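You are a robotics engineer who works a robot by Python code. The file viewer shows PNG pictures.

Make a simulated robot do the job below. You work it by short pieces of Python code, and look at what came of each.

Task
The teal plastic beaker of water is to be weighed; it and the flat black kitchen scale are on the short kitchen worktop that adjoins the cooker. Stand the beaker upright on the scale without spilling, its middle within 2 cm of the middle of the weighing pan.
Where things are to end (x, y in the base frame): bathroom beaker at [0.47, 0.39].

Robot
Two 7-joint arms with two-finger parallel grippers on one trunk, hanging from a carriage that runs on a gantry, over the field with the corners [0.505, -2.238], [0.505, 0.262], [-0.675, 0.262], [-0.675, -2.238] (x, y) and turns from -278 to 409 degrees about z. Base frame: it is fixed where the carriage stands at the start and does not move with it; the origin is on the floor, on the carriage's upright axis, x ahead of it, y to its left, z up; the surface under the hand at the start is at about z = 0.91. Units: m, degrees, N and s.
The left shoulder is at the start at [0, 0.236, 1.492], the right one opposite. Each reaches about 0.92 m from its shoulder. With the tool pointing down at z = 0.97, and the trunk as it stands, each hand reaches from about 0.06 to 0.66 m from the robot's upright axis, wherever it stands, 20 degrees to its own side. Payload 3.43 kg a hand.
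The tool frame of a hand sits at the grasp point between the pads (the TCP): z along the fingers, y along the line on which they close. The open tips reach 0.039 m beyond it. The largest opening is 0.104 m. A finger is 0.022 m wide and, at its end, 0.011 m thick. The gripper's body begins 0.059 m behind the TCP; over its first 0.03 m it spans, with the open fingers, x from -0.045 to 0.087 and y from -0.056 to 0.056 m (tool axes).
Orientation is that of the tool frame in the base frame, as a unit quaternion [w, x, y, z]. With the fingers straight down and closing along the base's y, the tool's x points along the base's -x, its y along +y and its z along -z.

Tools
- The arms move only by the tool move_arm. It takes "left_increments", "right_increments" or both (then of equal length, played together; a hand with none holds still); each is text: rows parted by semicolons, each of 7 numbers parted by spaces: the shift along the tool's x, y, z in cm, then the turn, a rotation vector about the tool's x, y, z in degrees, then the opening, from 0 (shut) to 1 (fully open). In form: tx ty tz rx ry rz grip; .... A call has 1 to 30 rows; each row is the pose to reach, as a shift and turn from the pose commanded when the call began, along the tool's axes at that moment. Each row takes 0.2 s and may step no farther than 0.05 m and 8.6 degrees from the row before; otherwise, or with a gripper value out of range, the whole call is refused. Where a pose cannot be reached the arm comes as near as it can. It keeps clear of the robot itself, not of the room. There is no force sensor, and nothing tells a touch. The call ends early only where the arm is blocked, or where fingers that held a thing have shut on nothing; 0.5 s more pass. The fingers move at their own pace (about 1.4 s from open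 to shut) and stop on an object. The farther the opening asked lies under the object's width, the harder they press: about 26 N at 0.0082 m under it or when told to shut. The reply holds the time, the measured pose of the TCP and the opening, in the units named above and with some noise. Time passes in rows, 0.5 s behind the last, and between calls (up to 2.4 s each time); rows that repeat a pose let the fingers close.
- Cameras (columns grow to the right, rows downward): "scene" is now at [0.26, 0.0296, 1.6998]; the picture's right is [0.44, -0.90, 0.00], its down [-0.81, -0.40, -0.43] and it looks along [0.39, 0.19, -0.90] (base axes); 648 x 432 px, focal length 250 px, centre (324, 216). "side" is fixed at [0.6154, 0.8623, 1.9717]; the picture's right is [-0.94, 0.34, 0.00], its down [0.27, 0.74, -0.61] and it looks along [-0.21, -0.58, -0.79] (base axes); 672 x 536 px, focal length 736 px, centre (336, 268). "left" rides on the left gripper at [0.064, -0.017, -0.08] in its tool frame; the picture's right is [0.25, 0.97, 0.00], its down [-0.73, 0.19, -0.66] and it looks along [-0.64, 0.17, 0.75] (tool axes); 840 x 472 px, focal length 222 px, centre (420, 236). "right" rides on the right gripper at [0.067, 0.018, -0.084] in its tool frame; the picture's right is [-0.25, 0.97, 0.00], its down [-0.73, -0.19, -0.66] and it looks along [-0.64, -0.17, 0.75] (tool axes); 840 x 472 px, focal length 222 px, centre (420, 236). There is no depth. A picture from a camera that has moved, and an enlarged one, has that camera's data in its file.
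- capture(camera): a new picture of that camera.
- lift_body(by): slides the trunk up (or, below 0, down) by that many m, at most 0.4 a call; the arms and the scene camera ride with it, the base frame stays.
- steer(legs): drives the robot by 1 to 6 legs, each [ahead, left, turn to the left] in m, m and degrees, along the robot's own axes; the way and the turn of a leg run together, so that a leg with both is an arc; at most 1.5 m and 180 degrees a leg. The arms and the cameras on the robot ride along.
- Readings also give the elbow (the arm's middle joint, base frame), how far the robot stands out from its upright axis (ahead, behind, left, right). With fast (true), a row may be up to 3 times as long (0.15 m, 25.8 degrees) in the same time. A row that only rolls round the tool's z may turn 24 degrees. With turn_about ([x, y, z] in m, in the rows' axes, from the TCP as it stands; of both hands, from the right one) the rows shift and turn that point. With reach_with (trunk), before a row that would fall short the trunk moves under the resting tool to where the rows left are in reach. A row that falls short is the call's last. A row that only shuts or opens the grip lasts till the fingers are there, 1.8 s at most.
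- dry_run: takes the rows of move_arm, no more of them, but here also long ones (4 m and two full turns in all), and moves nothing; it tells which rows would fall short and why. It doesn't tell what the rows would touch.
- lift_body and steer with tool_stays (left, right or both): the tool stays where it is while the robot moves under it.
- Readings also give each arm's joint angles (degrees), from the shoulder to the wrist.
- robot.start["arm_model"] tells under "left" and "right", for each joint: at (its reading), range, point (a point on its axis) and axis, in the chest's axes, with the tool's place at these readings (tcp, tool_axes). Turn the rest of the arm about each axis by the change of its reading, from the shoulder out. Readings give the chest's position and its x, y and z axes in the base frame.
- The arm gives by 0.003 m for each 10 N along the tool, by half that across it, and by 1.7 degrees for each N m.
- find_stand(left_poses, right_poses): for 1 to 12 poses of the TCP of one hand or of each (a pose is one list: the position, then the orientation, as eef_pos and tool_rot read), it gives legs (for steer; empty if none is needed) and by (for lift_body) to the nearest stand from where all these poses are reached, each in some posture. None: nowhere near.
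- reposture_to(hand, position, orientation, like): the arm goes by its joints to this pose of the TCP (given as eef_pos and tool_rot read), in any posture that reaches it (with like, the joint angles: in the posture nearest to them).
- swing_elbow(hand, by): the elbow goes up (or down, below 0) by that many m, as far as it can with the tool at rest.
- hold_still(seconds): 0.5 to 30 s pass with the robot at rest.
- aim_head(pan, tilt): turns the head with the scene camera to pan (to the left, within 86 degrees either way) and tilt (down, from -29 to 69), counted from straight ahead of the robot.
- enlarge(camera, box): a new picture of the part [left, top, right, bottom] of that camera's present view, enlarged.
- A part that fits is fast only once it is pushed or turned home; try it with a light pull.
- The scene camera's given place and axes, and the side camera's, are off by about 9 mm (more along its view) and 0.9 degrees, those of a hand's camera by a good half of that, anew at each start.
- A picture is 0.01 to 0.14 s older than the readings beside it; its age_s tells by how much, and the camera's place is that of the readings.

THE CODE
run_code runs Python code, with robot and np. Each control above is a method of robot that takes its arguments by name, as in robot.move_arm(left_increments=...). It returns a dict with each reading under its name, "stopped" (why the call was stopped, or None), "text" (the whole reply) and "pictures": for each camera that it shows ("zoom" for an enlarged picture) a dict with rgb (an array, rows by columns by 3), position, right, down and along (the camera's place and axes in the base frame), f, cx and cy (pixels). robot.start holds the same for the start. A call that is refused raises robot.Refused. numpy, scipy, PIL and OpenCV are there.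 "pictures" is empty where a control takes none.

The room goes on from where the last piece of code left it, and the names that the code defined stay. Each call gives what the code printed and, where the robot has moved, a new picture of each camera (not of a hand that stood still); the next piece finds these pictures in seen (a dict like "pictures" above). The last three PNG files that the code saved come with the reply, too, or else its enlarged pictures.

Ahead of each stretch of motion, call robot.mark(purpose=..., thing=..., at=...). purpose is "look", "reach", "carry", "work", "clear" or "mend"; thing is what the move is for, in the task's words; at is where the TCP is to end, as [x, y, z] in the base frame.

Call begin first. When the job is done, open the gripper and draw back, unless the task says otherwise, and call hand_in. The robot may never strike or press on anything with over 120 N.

Request:
begin()

```text
The code runs in /workdir/runs/start0.
clock: 0.0
left_eef_pos: [0.4223, 0.4828, 1.1552]
left_tool_rot: [0.0, 0.0, 1.0, 0.0]
left_width: 0.1039
left_joint angles: [30.3, 4.0, 33.8, 80.3, 105.8, 163.9, 75.5]
left_elbow: [0.122, 0.3055, 1.2242]
right_eef_pos: [0.549, 0.0204, 1.2304]
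right_tool_rot: [0.0, 0.0, 1.0, 0.0]
right_width: 0.1041
right_joint angles: [-25.1, 39.0, 15.5, 63.2, 107.1, 162.5, 132.1]
right_elbow: [0.2299, -0.1274, 1.3003]
trunk travel left (down, up): [-0.505, 0.135]
robot x, y, heading: [0.0028, 0.0014, -0.2]
stands out: [0.613, 0.099, 0.549, 0.33]
chest position: [0.0006, -0.0002, 1.4911]
chest axes: [[1.0, 0.0, 0.0], [0.0, 1.0, 0.0], [0.0, 0.0, 1.0]]
head pan, tilt: [26.2, 64.4]
at 0 s; pictures: scene, right, left, side
```

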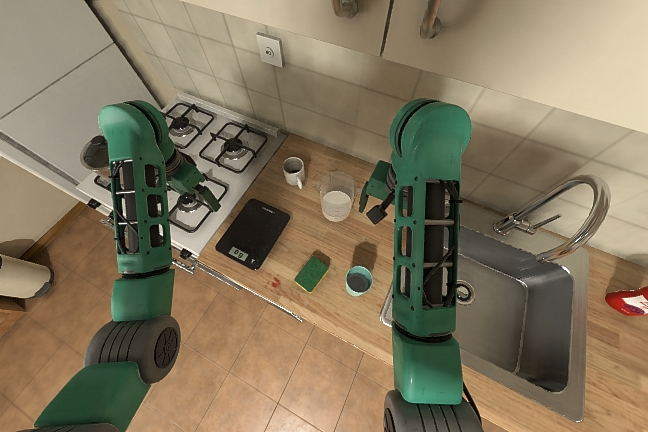

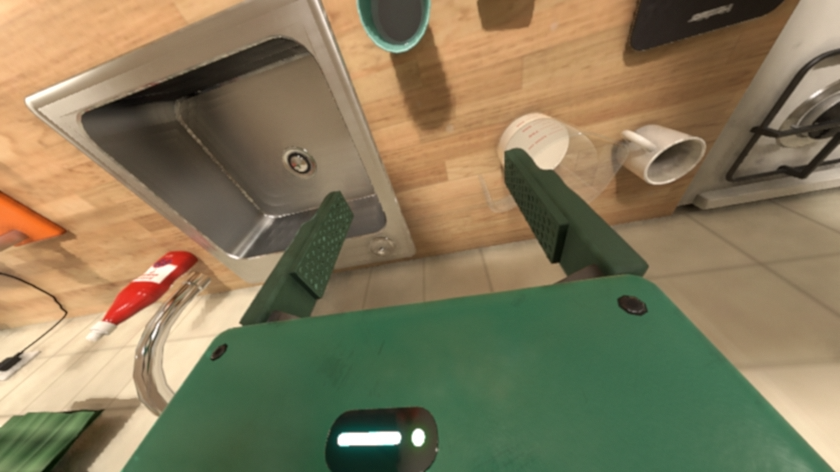

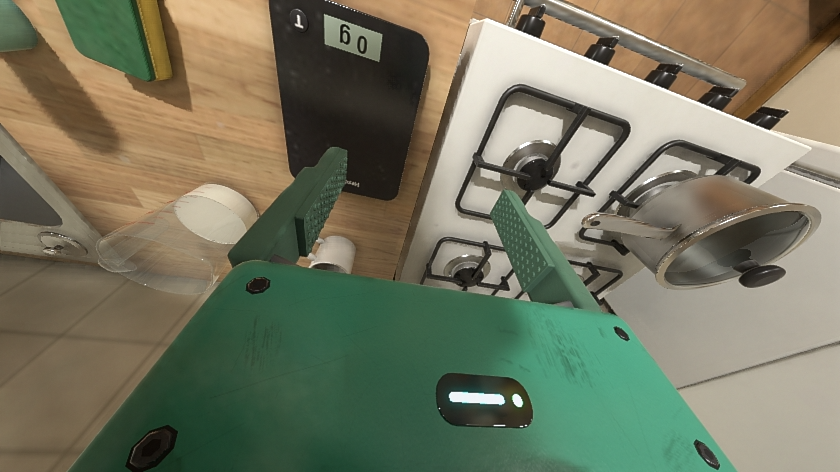

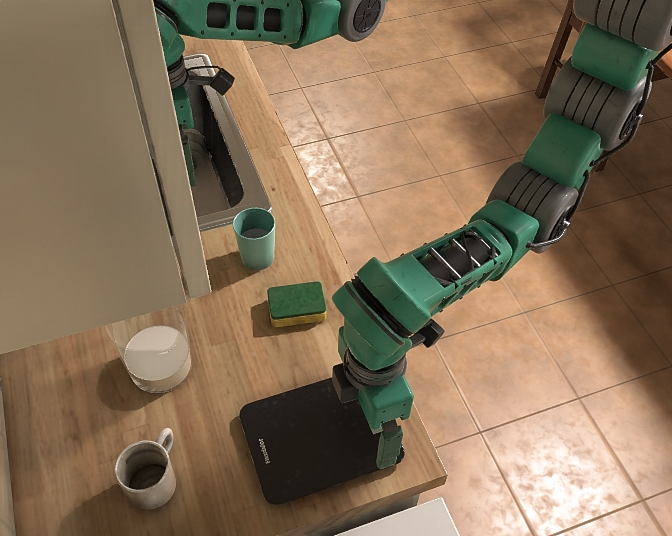

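```python
import json
from PIL import Image
S=robot.start
print(S.keys())
for k,p in S['pictures'].items():
    print(k,{a:(np.round(b,4).tolist() if a!='rgb' else b.shape) for a,b in p.items()})
print(S['arm_model'])
z1=robot.enlarge(camera='side',box=[205,190,305,290])
z2=robot.enlarge(camera='scene',box=[320,240,400,320])
z3=robot.enlarge(camera='scene',box=[205,185,305,285])
for i,z in enumerate([z1,z2,z3]):
    p=z['pictures']['zoom']
    print({a:(np.round(b,4).tolist() if a!='rgb' else b.shape) for a,b in p.items()})
    Image.fromarray(p['rgb']).save(f'z{i}.png')
```

```text
dict_keys(['stopped', 'text', 'clock', 'left_eef_pos', 'left_tool_rot', 'left_width', 'left_joint angles', 'left_elbow', 'right_eef_pos', 'right_tool_rot', 'right_width', 'right_joint angles', 'right_elbow', 'trunk travel left (down, up)', 'robot x, y, heading', 'stands out', 'chest position', 'chest axes', 'head pan, tilt', 'pictures', 'arm_model'])
scene {'position': [0.26, 0.0296, 1.6998], 'right': [0.4415, -0.8973, 0.0], 'down': [-0.8094, -0.3983, -0.4317], 'along': [0.3873, 0.1906, -0.902], 'f': 249.6, 'cx': 324.0, 'cy': 216.0, 'age_s': 0.05, 'rgb': (432, 648, 3)}
right {'position': [0.4823, 0.0382, 1.3133], 'right': [0.2544, 0.9671, -0.0006], 'down': [0.7298, -0.1915, 0.6563], 'along': [0.6346, -0.1674, -0.7545], 'f': 221.5, 'cx': 420.0, 'cy': 236.0, 'age_s': 0.021, 'rgb': (472, 840, 3)}
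left {'position': [0.3593, 0.4659, 1.2341], 'right': [-0.2526, 0.9675, 0.0019], 'down': [0.7288, 0.1891, 0.6582], 'along': [0.6364, 0.1677, -0.7529], 'f': 221.5, 'cx': 420.0, 'cy': 236.0, 'age_s': 0.034, 'rgb': (472, 840, 3)}
side {'position': [0.6154, 0.8623, 1.9717], 'right': [-0.9399, 0.3414, 0.0], 'down': [0.2699, 0.7432, -0.6122], 'along': [-0.209, -0.5755, -0.7907], 'f': 736.3, 'cx': 336.0, 'cy': 268.0, 'age_s': 0.045, 'rgb': (536, 672, 3)}
{'left': {'at': [30.33, 3.96, 33.8, 80.3, 105.82, 163.86, 75.49], 'range': [[-107.0, 107.0], [-66.0, 124.0], [-26.0, 95.0], [2.0, 147.0], [-164.0, 164.0], [-164.0, 164.0], [-172.0, 172.0]], 'point': [[0.0, 0.2359, 0.1028], [0.0, 0.2359, 0.0], [0.0096, 0.2415, -0.1613], [0.1207, 0.3065, -0.2662], [0.2277, 0.3692, -0.2426], [0.4228, 0.4833, -0.1222], [0.4228, 0.4833, -0.1922]], 'axis': [[0.0, 0.0, 1.0], [0.5051, -0.8631, 0.0], [0.5051, -0.8631, 0.0], [0.5051, -0.8631, 0.0], [-0.7617, -0.4457, -0.4703], [-0.8384, -0.217, 0.5], [-0.0002, -0.0001, 1.0]], 'slides': [False, False, False, False, False, False, False], 'tcp': [0.4228, 0.4833, -0.3367], 'tool_axes': [[-1.0, 0.0001, -0.0001], [0.0001, 1.0, 0.0001], [0.0002, 0.0001, -1.0]]}, 'right': {'at': [-25.05, 39.01, 15.54, 63.17, 107.09, 162.53, 132.14], 'range': [[-107.0, 107.0], [-66.0, 124.0], [-26.0, 95.0], [2.0, 147.0], [-164.0, 164.0], [-164.0, 164.0], [-172.0, 172.0]], 'point': [[0.0, -0.2359, 0.1028], [0.0, -0.2359, 0.0], [0.0922, -0.1928, -0.1256], [0.2313, -0.1278, -0.1888], [0.3437, -0.0752, -0.166], [0.5491, 0.0207, -0.0468], [0.5491, 0.0208, -0.1168]], 'axis': [[0.0, 0.0, -1.0], [0.4234, -0.9059, 0.0], [0.4234, -0.9059, 0.0], [0.4234, -0.9059, 0.0], [0.8019, 0.3748, 0.4652], [0.6422, 0.5811, -0.5], [0.0001, 0.0003, -1.0]], 'slides': [False, False, False, False, False, False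, False], 'tcp': [0.5491, 0.0208, -0.2613], 'tool_axes': [[-1.0, 0.0001, -0.0001], [0.0001, 1.0, 0.0003], [0.0001, 0.0003, -1.0]]}}
{'position': [0.6154, 0.8623, 1.9717], 'right': [-0.9399, 0.3414, 0.0], 'down': [0.2699, 0.7432, -0.6122], 'along': [-0.209, -0.5755, -0.7907], 'f': 3946.7, 'cx': 770.2, 'cy': 418.1, 'age_s': 0.045, 'rgb': (536, 672, 3)}
{'position': [0.26, 0.0296, 1.6998], 'right': [0.4415, -0.8973, 0.0], 'down': [-0.8094, -0.3983, -0.4317], 'along': [0.3873, 0.1906, -0.902], 'f': 1348.0, 'cx': 129.6, 'cy': -129.6, 'age_s': 0.05, 'rgb': (432, 648, 3)}
{'position': [0.26, 0.0296, 1.6998], 'right': [0.4415, -0.8973, 0.0], 'down': [-0.8094, -0.3983, -0.4317], 'along': [0.3873, 0.1906, -0.902], 'f': 1078.4, 'cx': 622.1, 'cy': 133.9, 'age_s': 0.05, 'rgb': (432, 648, 3)}
at 0 s; pictures: z0.png, z1.png, z2.png
```

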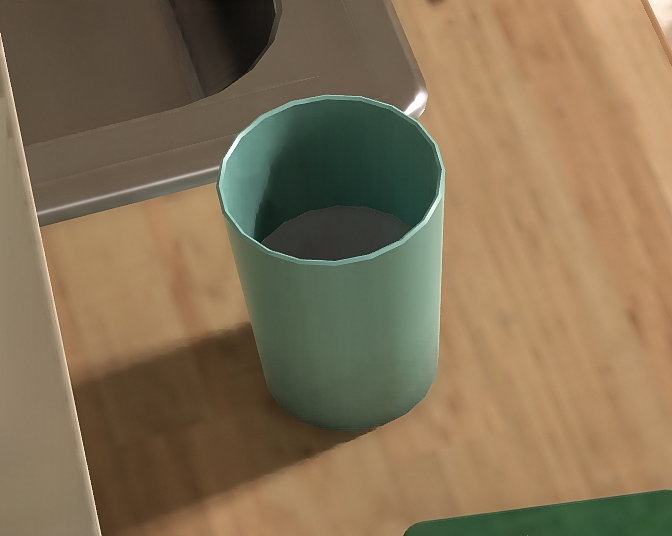

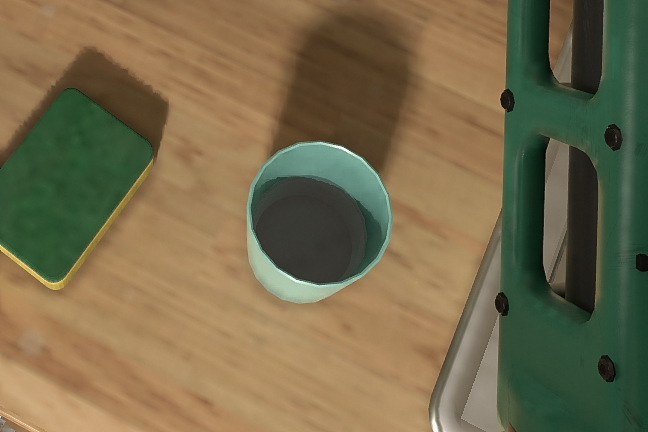

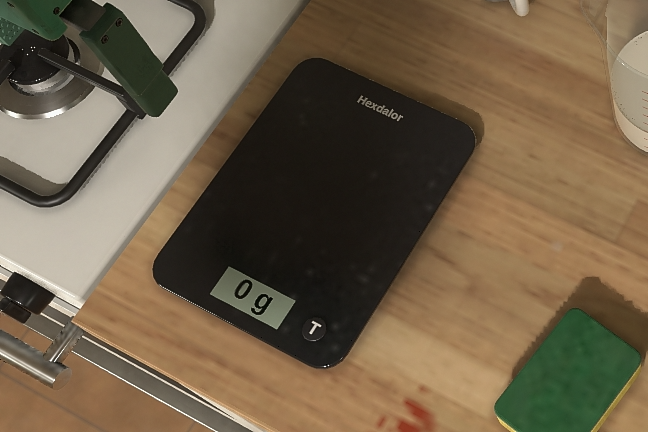

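```python
P=S['pictures']
Z1,Z2,Z3=[z['pictures']['zoom'] for z in (z1,z2,z3)]
def ray(c,u,v):
    d=np.array(c['along'])+np.array(c['right'])*(u-c['cx'])/c['f']+np.array(c['down'])*(v-c['cy'])/c['f']
    return np.array(c['position']),d/np.linalg.norm(d)
def onz(c,u,v,z):
    o,d=ray(c,u,v); return o+d*(z-o[2])/d[2]
def tri(*obs):
    A=np.zeros((3,3));b=np.zeros(3);rs=[]
    for c,u,v in obs:
        o,d=ray(c,u,v);M=np.eye(3)-np.outer(d,d);A+=M;b+=M@o;rs.append((o,M))
    x=np.linalg.solve(A,b)
    return x.round(4),[round(float(np.linalg.norm(M@(x-o))),4) for o,M in rs]
def proj(c,p):
    d=np.array(p)-np.array(c['position'])
    z=d@np.array(c['along'])
    return np.stack([c['cx']+c['f']*(d@np.array(c['right']))/z,c['cy']+c['f']*(d@np.array(c['down']))/z],-1)
print('rim',tri((Z1,331,180),(Z2,320,213)))
print('rim3',tri((Z1,331,180),(Z2,320,213),(P['right'],394,10)))
for z in (1.0,1.01,1.02):
    print(z,onz(Z1,331,180,z),onz(Z2,320,213,z), np.linalg.norm(onz(Z1,218,185,z)-onz(Z1,445,172,z)),np.linalg.norm(onz(Z2,248,210,z)-onz(Z2,392,216,z)))
print('base',onz(Z1,352,370,.91),np.linalg.norm(onz(Z1,265,380,.91)-onz(Z1,438,365,.91)),onz(Z2,303,248,.91))
for z in (.92,.93):
  print('scale',[onz(Z3,u,v,z).round(3) for u,v in [(308,52),(484,125),(331,375),(145,272)]])
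print('logo',tri((Z3,380,108),(P['side'],265,451),(P['right'],711,14)))
print('T',tri((Z3,315,328),(P['left'],298,20)))
print('disp',tri((Z3,253,298),(P['left'],353,38)))
z4=robot.enlarge(camera='side',box=[220,360,430,520])
z5=robot.enlarge(camera='right',box=[320,0,480,90])
z6=robot.enlarge(camera='left',box=[200,0,560,210])
Z4,Z5,Z6=[z['pictures']['zoom'] for z in (z4,z5,z6)]
for i,p in enumerate([Z4,Z5,Z6]):
    Image.fromarray(p['rgb']).save(f'z{i}.png')
```

```text
rim (array([ 0.4459, -0.0022,  0.9737]), [0.0116, 0.0116])
rim3 (array([0.447 , 0.0074, 0.9816]), [0.0129, 0.0142, 0.0112])
1.0 [0.45981797 0.01363193 1.        ] [0.4287373  0.00375141 1.        ] 0.07399873876015657 0.07377024166583773
1.01 [0.4614191  0.02236578 1.01      ] [0.42632608 0.00412078 1.01      ] 0.07323719982056451 0.07271607988153025
1.02 [0.46302023 0.03109963 1.02      ] [0.42391486 0.00449015 1.02      ] 0.07247566088097253 0.07166191809722275
base [0.46263808 0.02088069 0.91      ] 0.059325821341819976 [0.42782652 0.00149913 0.91      ]
scale [array([0.547, 0.462, 0.92 ]), array([0.553, 0.298, 0.92 ]), array([0.328, 0.298, 0.92 ]), array([0.332, 0.467, 0.92 ])]
scale [array([0.544, 0.457, 0.93 ]), array([0.549, 0.294, 0.93 ]), array([0.327, 0.295, 0.93 ]), array([0.331, 0.461, 0.93 ])]
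logo (array([0.5463, 0.3901, 0.9158]), [0.0157, 0.0119, 0.0093])
T (array([0.3648, 0.3351, 0.8988]), [0.0101, 0.0101])
disp (array([0.3645, 0.3927, 0.8943]), [0.0104, 0.0104])
at 0 s; pictures: z0.png, z1.png, z2.png
```

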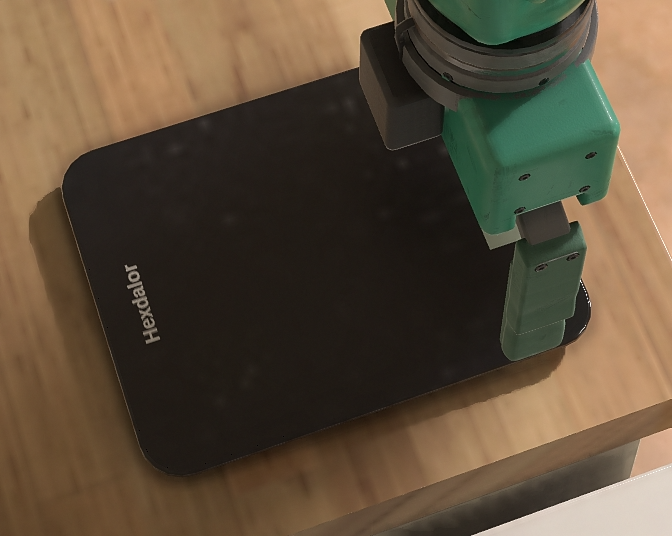

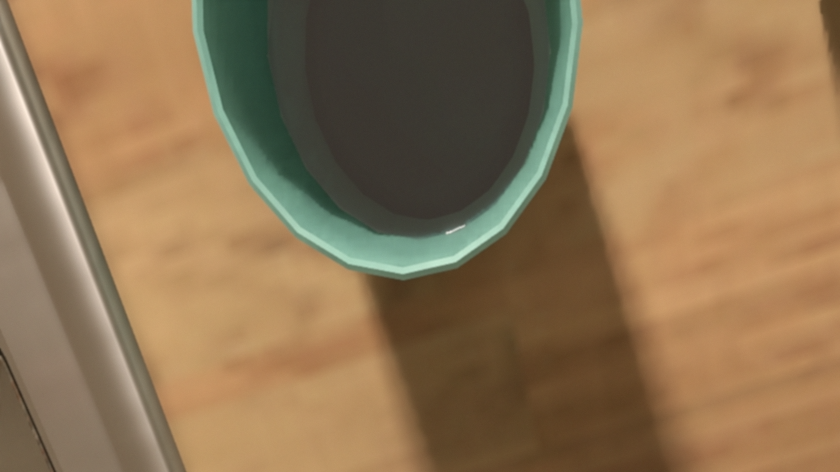

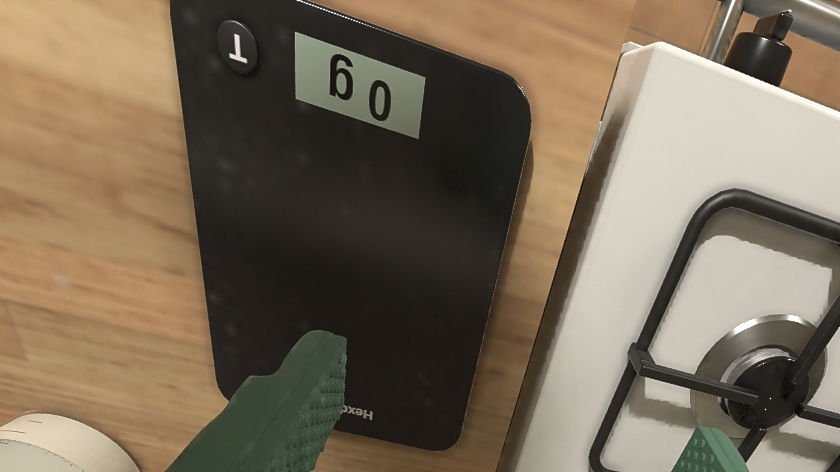

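```python
za=robot.enlarge(camera='side',box=[250,265,350,345])
zb=robot.enlarge(camera='scene',box=[270,235,360,295])
zc=robot.enlarge(camera='left',box=[0,0,240,135])
ZA,ZB,ZC=[z['pictures']['zoom'] for z in (za,zb,zc)]
for i,p in enumerate([ZA,ZB,ZC]):
    Image.fromarray(p['rgb']).save(f'z{i}.png')
```

```text
at 0 s; pictures: z0.png, z1.png, z2.png
```

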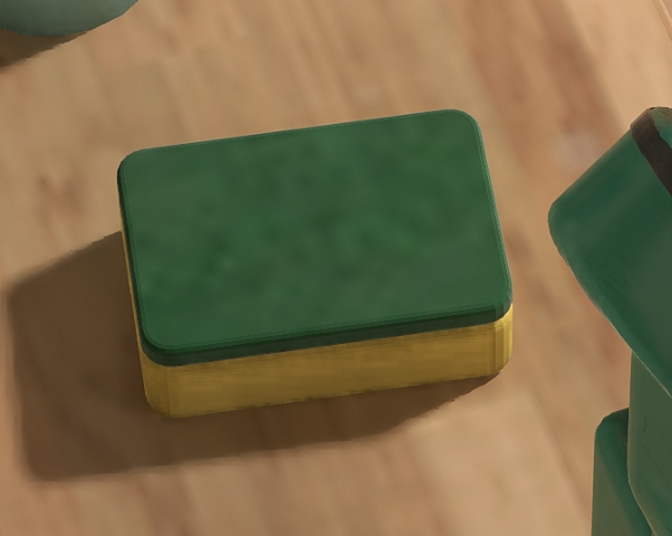

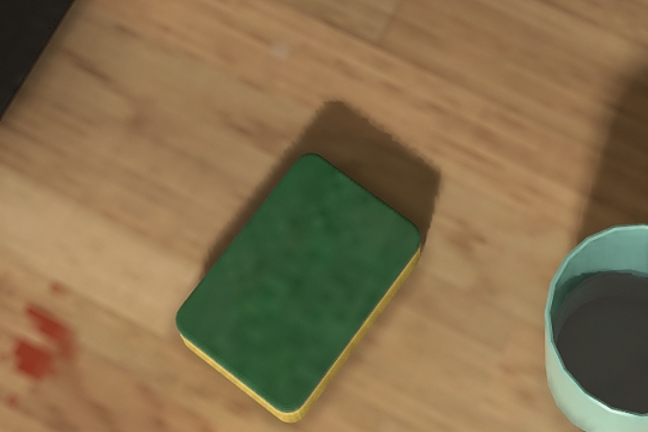

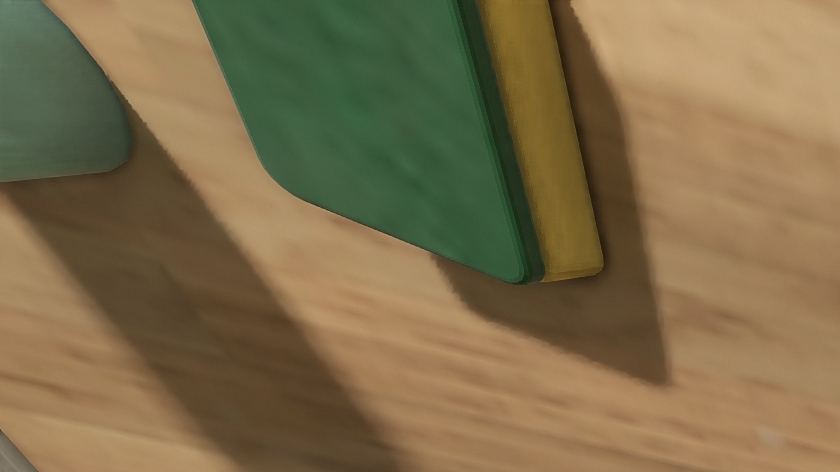

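```python
zd=robot.enlarge(camera='right',box=[590,0,840,140])
ze=robot.enlarge(camera='scene',box=[150,150,258,222])
zf=robot.enlarge(camera='scene',box=[340,150,448,230])
ZD,ZE,ZF=[z['pictures']['zoom'] for z in (zd,ze,zf)]
for i,p in enumerate([ZD,ZE,ZF]):
    Image.fromarray(p['rgb']).save(f'y{i}.png')
```

```text
at 0 s; pictures: y0.png, y1.png, y2.png
```

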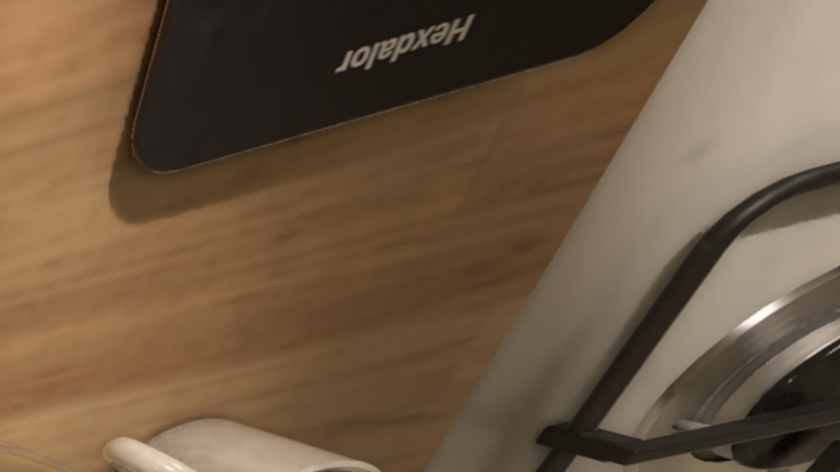

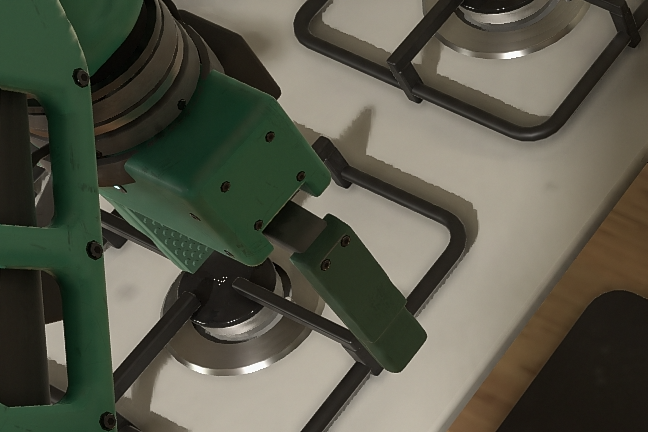

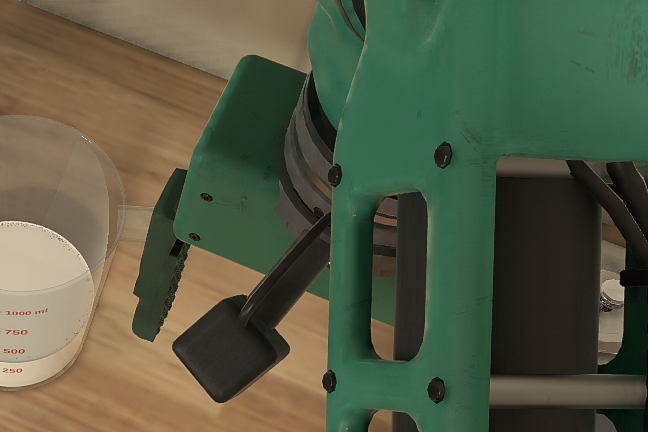

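```python
from scipy.optimize import least_squares
from scipy.spatial.transform import Rotation as Rot
def adj(c,x):
    R=Rot.from_rotvec(x[3:6]).as_matrix()
    d=dict(c); d['position']=np.array(c['position'])+x[:3]
    for k in('right','down','along'): d[k]=R@np.array(c[k])
    return d
L=np.array(S['left_eef_pos']);Rr=np.array(S['right_eef_pos'])
cams={'scene':0,'side':1,'left':2,'right':3}
obs={
'H':[('scene',Z3,359,98),('side',Z4,153,342),('right',ZD,471,27),('left',Z6,372,415)],
'r':[('scene',Z3,403,118),('side',Z4,129,264),('right',ZD,339,66)],
'T':[('scene',Z3,315,328),('left',Z6,238,48)],
'd1':[('scene',Z3,229,266),('left',Z6,418,138),('side',Z4,491,249)],
'd2':[('scene',Z3,296,301),('left',Z6,295,96)],
'd3':[('scene',Z3,277,329),('left',Z6,295,32)],
'd4':[('scene',Z3,210,293),('left',Z6,425,77)],
's1':[('side',ZA,148,345),('scene',ZB,310,154),('left',ZC,516,279)],
's2':[('side',ZA,123,156),('scene',ZB,419,237),('left',ZC,277,184)],
's3':[('side',ZA,503,297),('scene',ZB,177,322)],
's4':[('side',ZA,470,114),('scene',ZB,288,412)],
'c1':[('scene',Z3,474,130),('side',Z4,70,163),('right',ZD,143,166)],
'c2':[('scene',Z3,311,59),('side',Z4,158,470),('left',Z6,455,446)],
'rim':[('side',Z1,331,180),('scene',Z2,320,213)],
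'spot':[('scene',ZB,280,50),('left',ZC,770,437)],
'sh1':[('side',ZA,30,478),('scene',ZB,333,101),('left',ZC,665,384)],
'sh2':[('side',ZA,9,290),('scene',ZB,440,172),('left',ZC,470,312)],
'drain':[('scene',P['scene'],463,293),('right',P['right'],298,161)],
}
known=[('scene',ZE,410,355,L+[0,-.061,-.039]),('side',Z4,533,355,L+[0,.061,-.039]),('scene',ZF,143,338,Rr+[-.010,.0575,-.039])]
names=list(obs)
x0=np.concatenate([np.zeros(24)]+[tri(*[(c,u,v) for _,c,u,v in obs[n]])[0] for n in names])
def res(x):
    r=[]
    for k,i in cams.items():
        s=1 if i<2 else .55
        r+=list(x[6*i:6*i+3]/(.006*s))+list(x[6*i+3:6*i+6]/np.radians(.6*s))
    pts={n:x[24+3*j:27+3*j] for j,n in enumerate(names)}
    def e(k,c,u,v,p,sig):
        o,d=ray(adj(c,x[6*cams[k]:6*cams[k]+6]),u,v)
        return list(np.cross(d,p-o)/sig)
    for n in names:
        for k,c,u,v in obs[n]: r+=e(k,c,u,v,pts[n],.003 if n=='drain' else .001)
    for k,c,u,v,p in known: r+=e(k,c,u,v,p,.0015)
    zs=np.array([pts[n][2] for n in('H','r','d1','d2','d3','d4','c1','c2')]); r+=list((zs-zs.mean())/.001)
    zs=np.array([pts[n][2] for n in('s1','s2','s3','s4')]); r+=list((zs-zs.mean())/.001)
    zs=np.array([pts[n][2] for n in('spot','sh1','sh2')]); r+=list((zs-zs.mean())/.001)+[(zs.mean()-.91)/.004]
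    return np.array(r)
sol=least_squares(res,x0)
print(sol.cost)
for k,i in cams.items(): print(k,sol.x[6*i:6*i+3].round(4),np.degrees(sol.x[6*i+3:6*i+6]).round(2))
for j,n in enumerate(names): print(n,sol.x[24+3*j:27+3*j].round(4))
CX={k:sol.x[6*i:6*i+6] for k,i in cams.items()}
for k,T in(('left',L),('right',Rr)):
  for s in(-1,1):
    pts=np.array([T+[dx,s*.052,-.039] for dx in(-.009,.009)])
    print(k,proj(P[k],pts).round(1).tolist(),proj(adj(P[k],CX[k]),pts).round(1).tolist())
```

```text
40.726297961431946
scene [ 0.0149  0.0049 -0.0069] [ 0.62 -0.34  0.15]
side [-0.004  -0.0064 -0.0014] [ 0.23  0.53 -0.18]
left [-0.0046 -0.0038  0.0104] [-0.07 -0.18 -0.33]
right [-0.0005  0.0008  0.0011] [-0.25 -0.15  0.4 ]
H [0.5449 0.4109 0.9264]
r [0.5449 0.3703 0.9264]
T [0.3701 0.3374 0.9266]
d1 [0.3813 0.4217 0.9265]
d2 [0.3811 0.3618 0.926 ]
d3 [0.3578 0.3624 0.9259]
d4 [0.3584 0.422  0.9262]
s1 [0.4633 0.1715 0.9395]
s2 [0.4524 0.1135 0.9394]
s3 [0.3751 0.188  0.9396]
s4 [0.3636 0.1302 0.9393]
c1 [0.5585 0.3113 0.9273]
c2 [0.559  0.4695 0.9244]
rim [0.4453 0.017  1.0032]
spot [0.509  0.2128 0.9088]
sh1 [0.4986 0.1795 0.9085]
sh2 [0.4889 0.1215 0.9089]
drain [ 0.6448 -0.3644  0.7022]
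left [[329.7, 151.2], [329.9, 181.3]] [[342.9, 153.7], [342.2, 181.1]]
left [[506.8, 194.5], [493.1, 217.7]] [[505.0, 192.6], [492.5, 214.2]]
right [[336.7, 197.3], [349.7, 219.4]] [[336.2, 195.8], [349.0, 217.8]]
right [[506.2, 155.9], [506.4, 184.4]] [[504.4, 156.2], [504.5, 184.4]]
at 0 s; pictures: none, as the robot has not moved
```

```python
import cv2
def A(k,c): return adj(c,CX[k])
def circ(c,r,n=60):
    t=np.linspace(0,2*np.pi,n); return np.array(c)+np.stack([r*np.cos(t),r*np.sin(t),0*t],1)
def overlay(c,curves,name):
    im=np.ascontiguousarray(c['rgb']).copy()
    for cu in curves: cv2.polylines(im,[(proj(c,cu)*16).astype(np.int32)],False,(255,0,0),1,cv2.LINE_AA,4)
    Image.fromarray(im).save(name)
cur=[circ([.4453,.017,1.0035],.0365),circ([.4453,.017,.909],.030)]
overlay(A('side',Z1),cur,'o1.png');overlay(A('scene',Z2),cur,'o2.png');overlay(A('right',Z5),cur,'o3.png')
print('jug milk',tri((A('side',P['side']),156,352),(A('scene',P['scene']),336,204)))
print('jug rim',tri((A('scene',P['scene']),337,190),(A('right',P['right']),575,165)))
print('mug rim',tri((A('side',P['side']),142,466),(A('scene',P['scene']),293,165)))
print('tap base',tri((A('scene',P['scene']),499,227),(A('right',P['right']),199,278)))
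for uv in[(540,258),(595,185),(602,210)]:
    o,d=ray(A('scene',P['scene']),*uv); print('tap',o+d*(-.364-o[1])/d[1])
for dz in(.039,0,-.01,-.02,-.03): print(dz,proj(A('left',P['left']),np.array([L+[dx,-.052,-dz] for dx in(-.011,.011)])).round(0).tolist())
def rows(path,start,grip):
    g=np.broadcast_to(grip,(len(path),))
    out=[]
    for p,gg in zip(path,g):
        d=(np.array(p)-start)*100
        out.append(f"{-d[0]:.3f} {d[1]:.3f} {-d[2]:.3f} 0 0 0 {gg:.3f}")
    return '; '.join(out)
cmdL=np.array([.4228,.4833,1.1553]);cmdR=np.array([.5491,.0208,1.2307])
r=robot.dry_run(left_increments=rows([[.435,.25,1.13],[.445,.017,1.075],[.445,.017,.992],[.445,.017,1.06],[.47,.39,1.06],[.47,.39,1.01],[.47,.39,1.14]],cmdL,1),
  right_increments=rows([[.51,-.12,1.22]]+[[.47,-.22,1.21]]*6,cmdR,1))
print(r['text'])
```

```text
jug milk (array([0.659 , 0.1836, 0.952 ]), [0.0019, 0.0019])
jug rim (array([0.6216, 0.1725, 1.0907]), [0.0053, 0.0053])
mug rim (array([0.7153, 0.3802, 0.9844]), [0.0002, 0.0002])
tap base (array([ 0.6079, -0.2   ,  1.1978]), [0.0208, 0.0208])
tap [ 0.67336276 -0.364       1.08461814]
tap [ 0.81220628 -0.364       1.22370776]
tap [ 0.73344644 -0.364       1.23984985]
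0.039 [[343.0, 150.0], [342.0, 184.0]]
0 [[320.0, 183.0], [322.0, 221.0]]
-0.01 [[312.0, 195.0], [315.0, 234.0]]
-0.02 [[302.0, 208.0], [307.0, 249.0]]
-0.03 [[290.0, 225.0], [297.0, 266.0]]
every row is in reach
at 0 s; pictures: scene, side, o1.png, o2.png, o3.png
```

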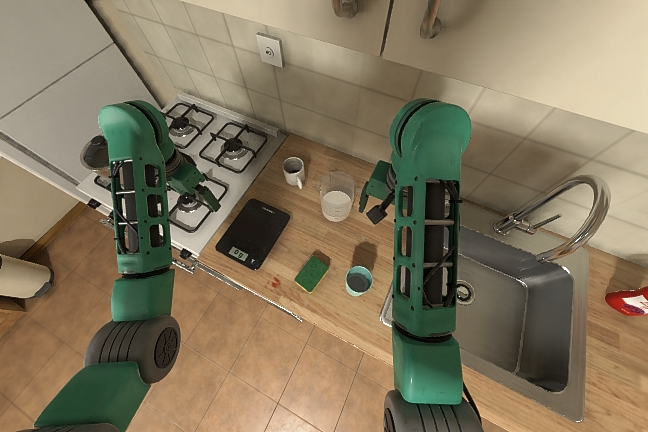

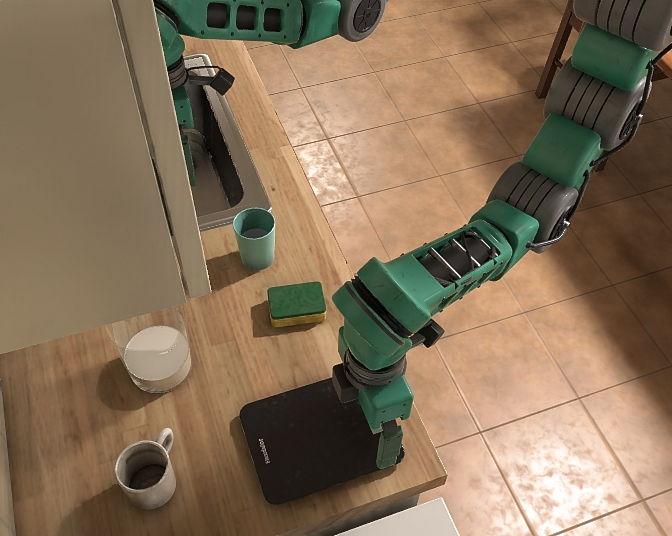

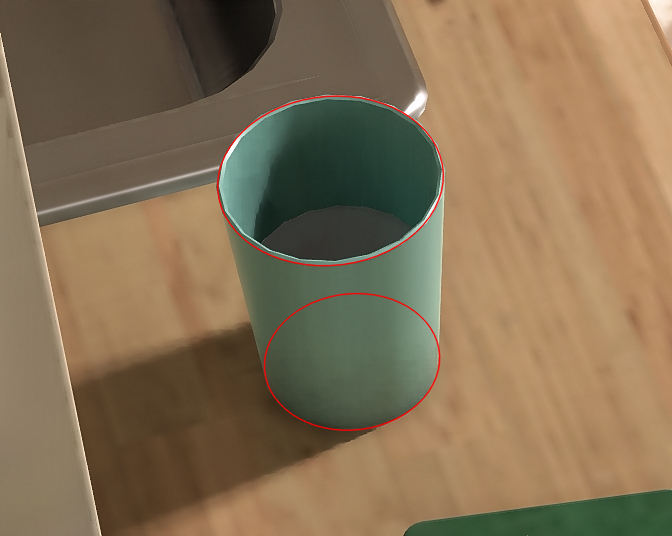

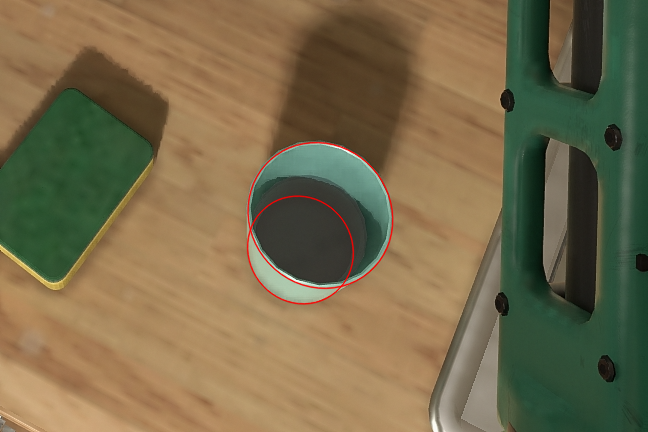

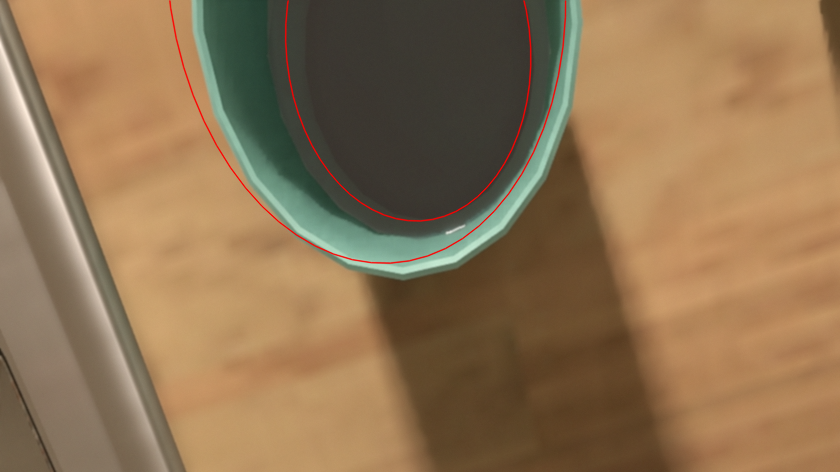

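```python
def cs(t): t=np.clip(t,0,1); return .5-.5*np.cos(np.pi*t)
def mj(t): t=np.clip(t,0,1); return t**3*(10-15*t+6*t*t)
n=18;t=np.arange(1,n+1)/n
gL=np.array([.446,.018,1.075]);gR=np.array([.47,-.22,1.21])
pl=cmdL+np.stack([cs(t),cs(t),cs((t-.2)/.8)],1)*(gL-cmdL)
pr=cmdR+cs(t/.62)[:,None]*(gR-cmdR)
a=dict(left_increments=rows(pl,cmdL,1),right_increments=rows(pr,cmdR,1))
d=robot.dry_run(**a);print(d['text'])
if d['text'].startswith('every row'):
    robot.mark(purpose='reach',thing='teal plastic beaker',at=[.446,.018,.992])
    r=robot.move_arm(**a);print(r['text'])
    cmdL=gL;cmdR=gR
    overlay(r['pictures']['left'],[circ([.446,.018,1.0035],.036),circ([.446,.018,.909],.030)],'o1.png')
```

```text
every row is in reach
clock: 4.1
left_eef_pos: [0.4463, 0.0188, 1.0739]
left_tool_rot: [0.0, 0.0, 1.0, 0.0]
left_width: 0.1039
left_joint angles: [-26.1, 12.8, 8.6, 88.3, 124.9, 141.5, 150.9]
left_elbow: [0.1173, 0.1805, 1.1975]
right_eef_pos: [0.469, -0.2206, 1.2098]
right_tool_rot: [0.0, 0.0, 1.0, 0.0]
right_width: 0.1041
right_joint angles: [-2.0, -12.9, 70.1, 61.1, 104.8, 165.0, 106.8]
right_elbow: [0.1206, -0.2308, 1.2803]
left joints allow a turn about the tool's z of: [340.0, -20.0]
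right joints allow a turn about the tool's z of: [60.0, -290.0]
trunk travel left (down, up): [-0.505, 0.135]
robot x, y, heading: [0.0028, 0.0014, -0.2]
stands out: [0.527, 0.11, 0.331, 0.309]
chest position: [0.0006, -0.0002, 1.4911]
chest axes: [[1.0, 0.0, 0.0], [0.0, 1.0, 0.0], [0.0, 0.0, 1.0]]
head pan, tilt: [26.2, 64.4]
Traceback (most recent call last):
  File "code7", line 13, in <module>
    overlay(r['pictures']['left'],[circ([.446,.018,1.0035],.036),circ([.446,.018,.909],.030)],'o1.png')
            ~~~~~~~~~~~~~^^^^^^^^
KeyError: 'left'
at 4 s; pictures: scene, right, left, side
```

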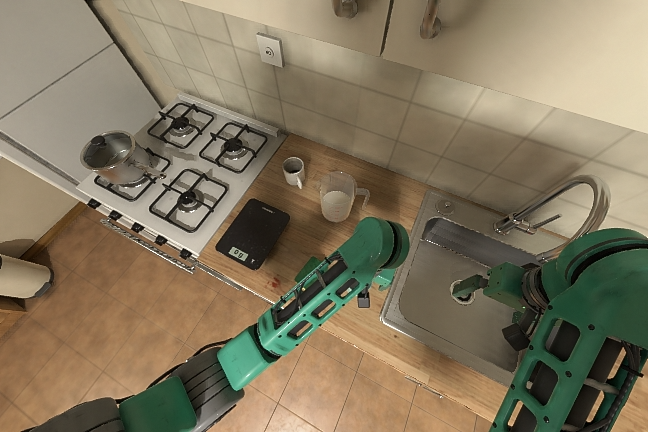

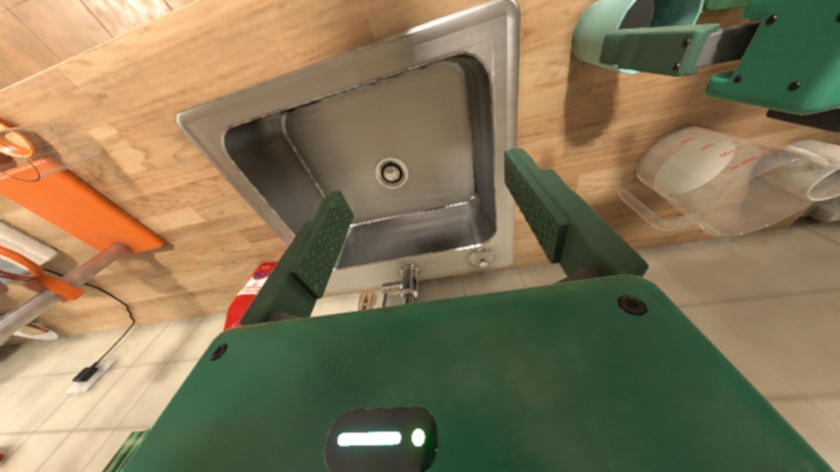

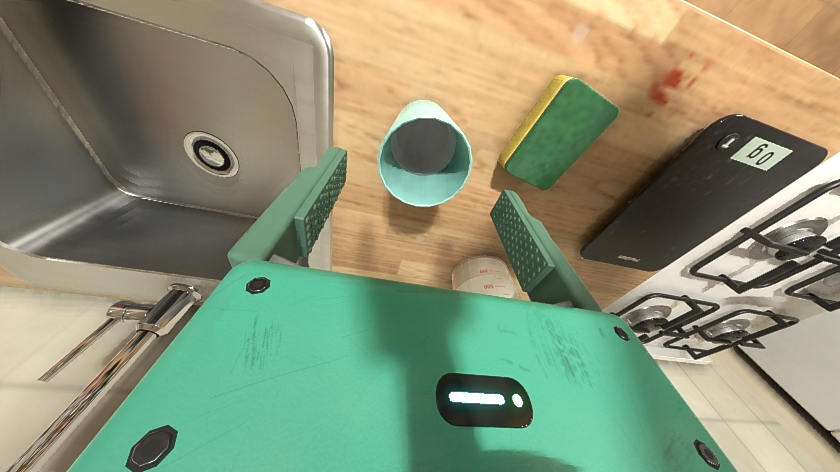

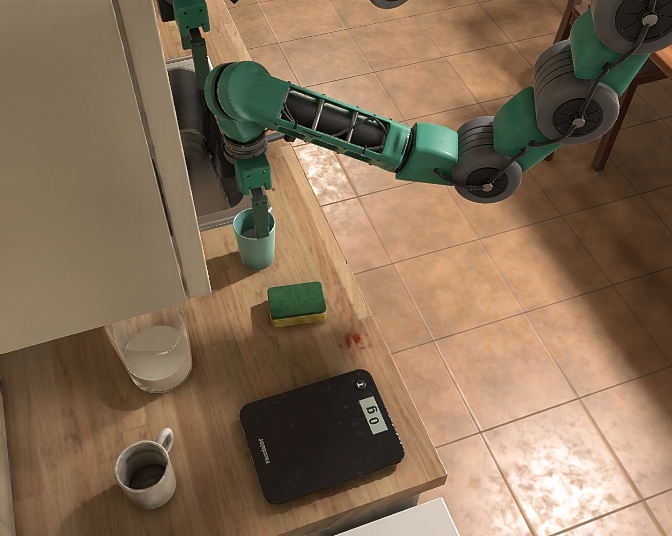

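```python
P1=dict(seen)
ZG=robot.enlarge(camera='left',box=[310,90,550,225])['pictures']['zoom']
ZH=robot.enlarge(camera='left',box=[560,105,840,280])['pictures']['zoom']
ZI=robot.enlarge(camera='side',box=[195,160,320,280])['pictures']['zoom']
T=np.array(r['left_eef_pos'])
tips=[np.array([T+[dx,s*dy,-.039] for dx,dy in((-.011,.052),(.011,.052),(.011,.063),(-.011,.063),(-.011,.052))]) for s in(-1,1)]
cur=[circ([.446,.018,1.0035],.036),circ([.446,.018,.909],.030)]+tips
overlay(A('left',ZG),cur,'o1.png');overlay(A('side',ZI),cur,'o2.png');Image.fromarray(ZH['rgb']).save('o3.png')
print(ZG['position'],cmdL)
```

```text
[0.3821 0.0015 1.1548] [0.446 0.018 1.075]
at 4 s; pictures: o1.png, o2.png, o3.png
```

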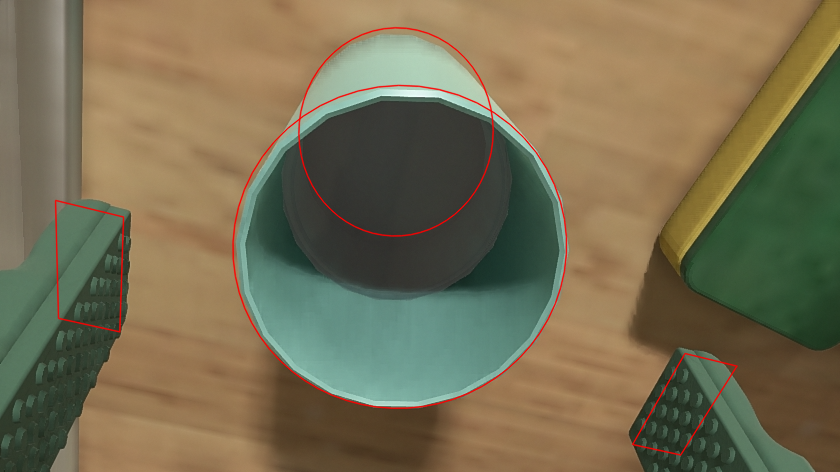

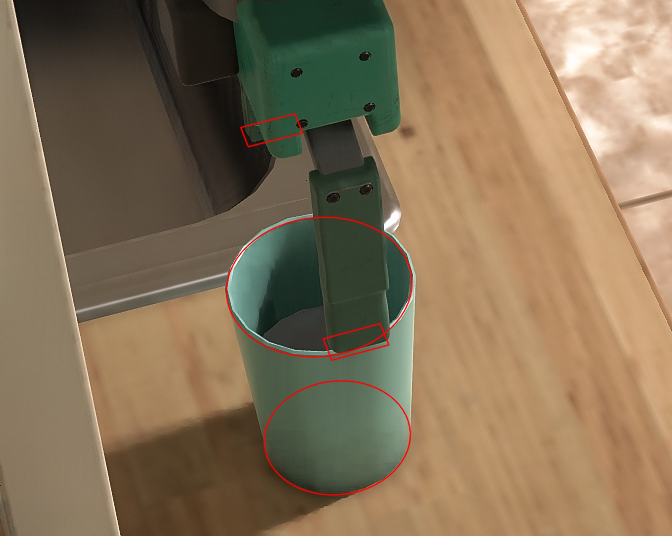

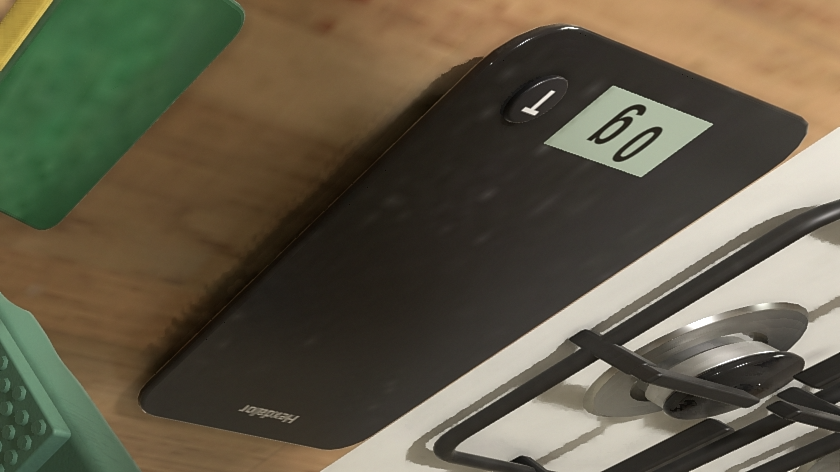

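```python
for nme,a_,b_ in[('d1',(418,138),(641,177)),('d2',(295,96),(544,145)),('d3',(295,32),(612,86)),('d4',(425,77),(713,124)),('H',(372,415),(296,419))]:
    print(nme,tri((A('left',Z6),*a_),(A('left',ZH),*b_)))
print('spot',tri((A('left',ZC),770,437),(A('left',P1['left']),580,31)))
n=7;t=np.arange(1,n+1)/n
g=np.array([.4465,.0178,.990])
pl=list(cmdL+cs(t)[:,None]*(g-cmdL))+[g]
a=dict(left_increments=rows(pl,cmdL,[1]*n+[.585]))
d=robot.dry_run(**a);print(d['text'])
if d['text'].startswith('every row'):
    robot.mark(purpose='reach',thing='teal plastic beaker',at=g.tolist())
    r=robot.move_arm(**a);print(r['text']);cmdL=g
```

```text
d1 (array([0.3851, 0.4204, 0.9171]), [0.0017, 0.0017])
d2 (array([0.3843, 0.3599, 0.9194]), [0.0024, 0.0024])
d3 (array([0.3607, 0.3604, 0.9185]), [0.002, 0.002])
d4 (array([0.3611, 0.4207, 0.9171]), [0.0019, 0.0019])
H (array([0.549 , 0.4087, 0.9185]), [0.0001, 0.0001])
spot (array([0.4209, 0.1745, 0.9066]), [0.0959, 0.0959])
every row is in reach
clock: 7.0
left_eef_pos: [0.4456, 0.0175, 0.9902]
left_tool_rot: [0.0, 0.0, 1.0, -0.001]
left_width: 0.074
left_joint angles: [-26.0, 13.9, 1.6, 82.7, 138.3, 121.6, 164.3]
left_elbow: [0.1044, 0.1831, 1.1888]
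right_eef_pos: [0.469, -0.2206, 1.2099]
right_tool_rot: [0.0, 0.0, 1.0, 0.0]
right_width: 0.1041
right_joint angles: [-2.0, -12.9, 70.1, 61.1, 104.8, 165.0, 106.8]
right_elbow: [0.1206, -0.2308, 1.2803]
left joints allow a turn about the tool's z of: [340.0, 0.0]
trunk travel left (down, up): [-0.505, 0.135]
robot x, y, heading: [0.0028, 0.0014, -0.2]
stands out: [0.527, 0.11, 0.331, 0.309]
chest position: [0.0006, -0.0002, 1.4911]
chest axes: [[1.0, 0.0, 0.0], [0.0, 1.0, 0.0], [0.0, 0.0, 1.0]]
head pan, tilt: [26.2, 64.4]
at 7 s; pictures: scene, left, side
```

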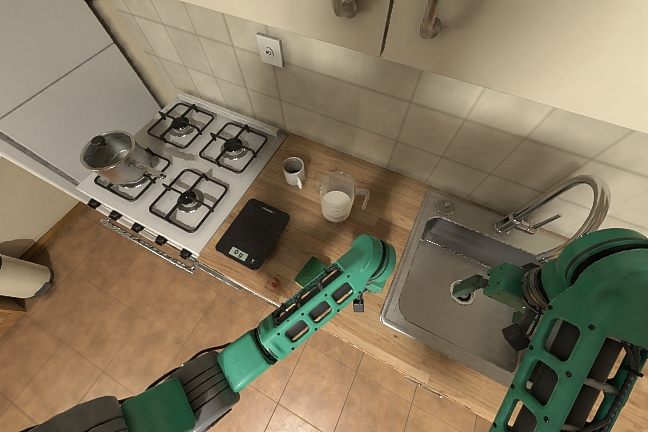

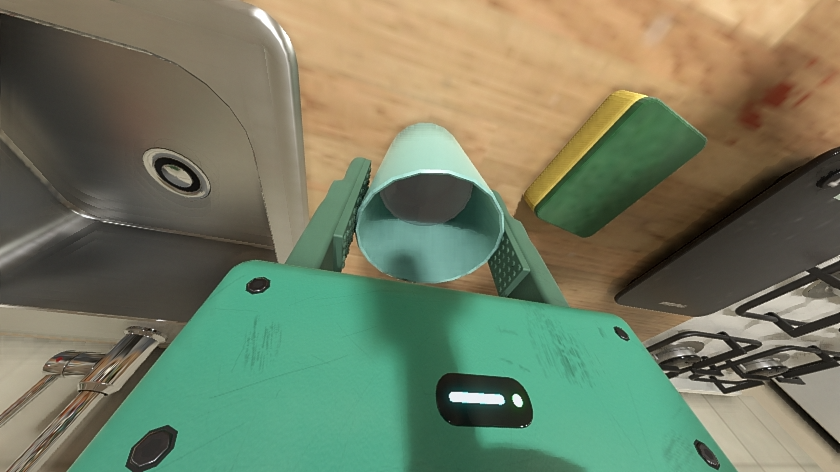

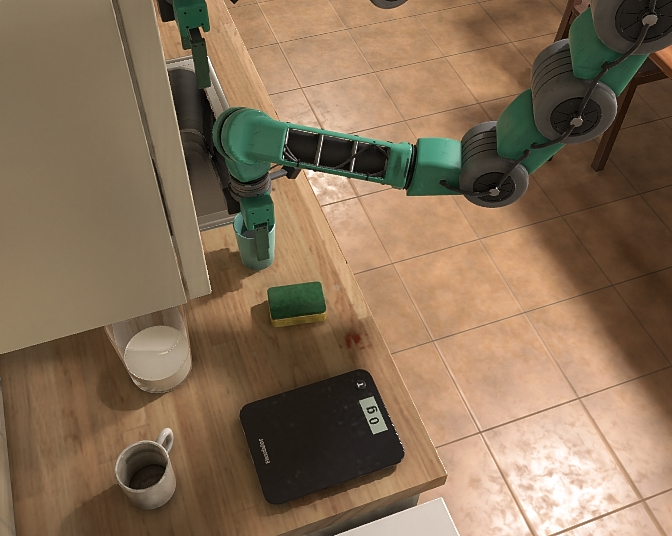

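```python
P2=dict(seen)
q=robot.enlarge(camera='left',box=[260,110,600,301]);ZJ=q['pictures']['zoom'];print(q['text']);print(q.keys())
ZK=robot.enlarge(camera='side',box=[195,170,320,290])['pictures']['zoom']
ZL=robot.enlarge(camera='side',box=[220,320,460,515])['pictures']['zoom']
for i,p in enumerate([ZJ,ZK,ZL]): Image.fromarray(p['rgb']).save(f'o{i+1}.png')
```

```text
2.47 times; it has an f, cx and cy of its own
dict_keys(['stopped', 'text', '2.47 times; it has an f, cx and cy of its own', 'pictures'])
at 7 s; pictures: o1.png, o2.png, o3.png
```

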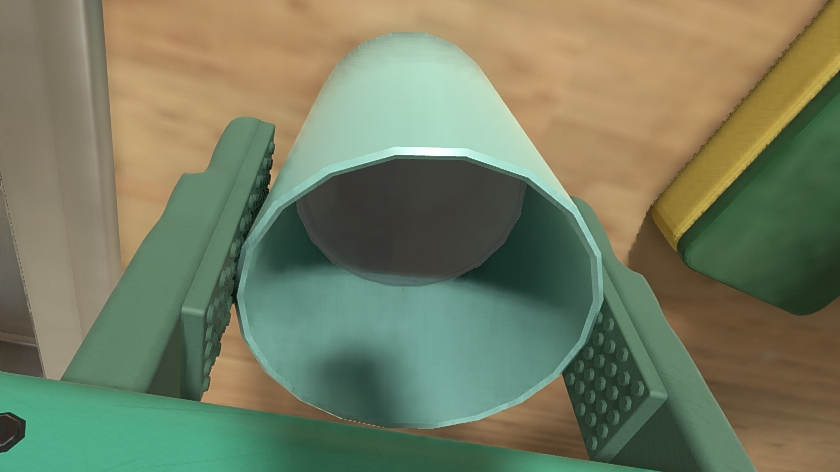

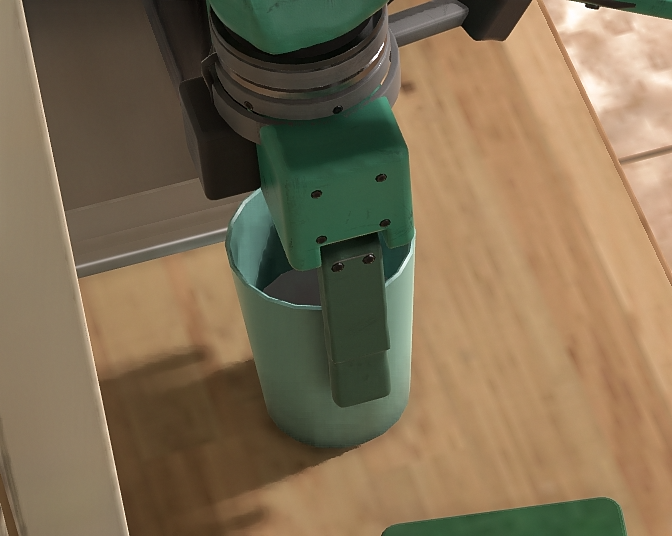

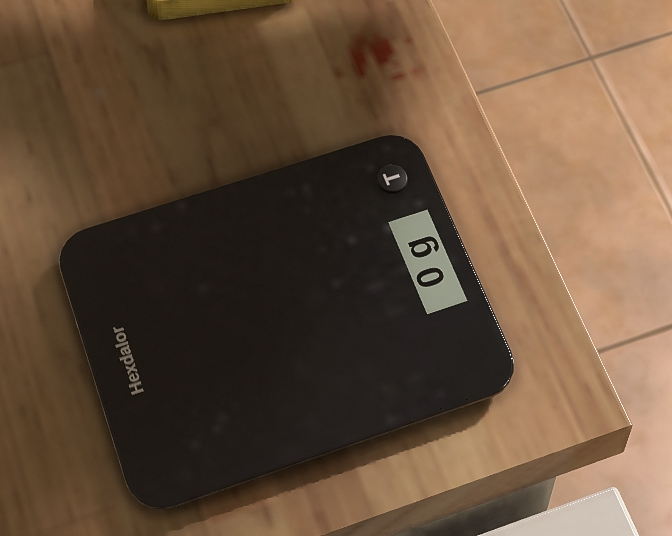

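```python
ZM=robot.enlarge(camera='left',box=[520,140,840,320])['pictures']['zoom']
ZN=robot.enlarge(camera='left',box=[560,0,840,158])['pictures']['zoom']
ZO=robot.enlarge(camera='right',box=[540,0,780,135])['pictures']['zoom']
for i,p in enumerate([ZM,ZN,ZO]): Image.fromarray(p['rgb']).save(f'y{i+1}.png')
```

```text
at 7 s; pictures: y1.png, y2.png, y3.png
```

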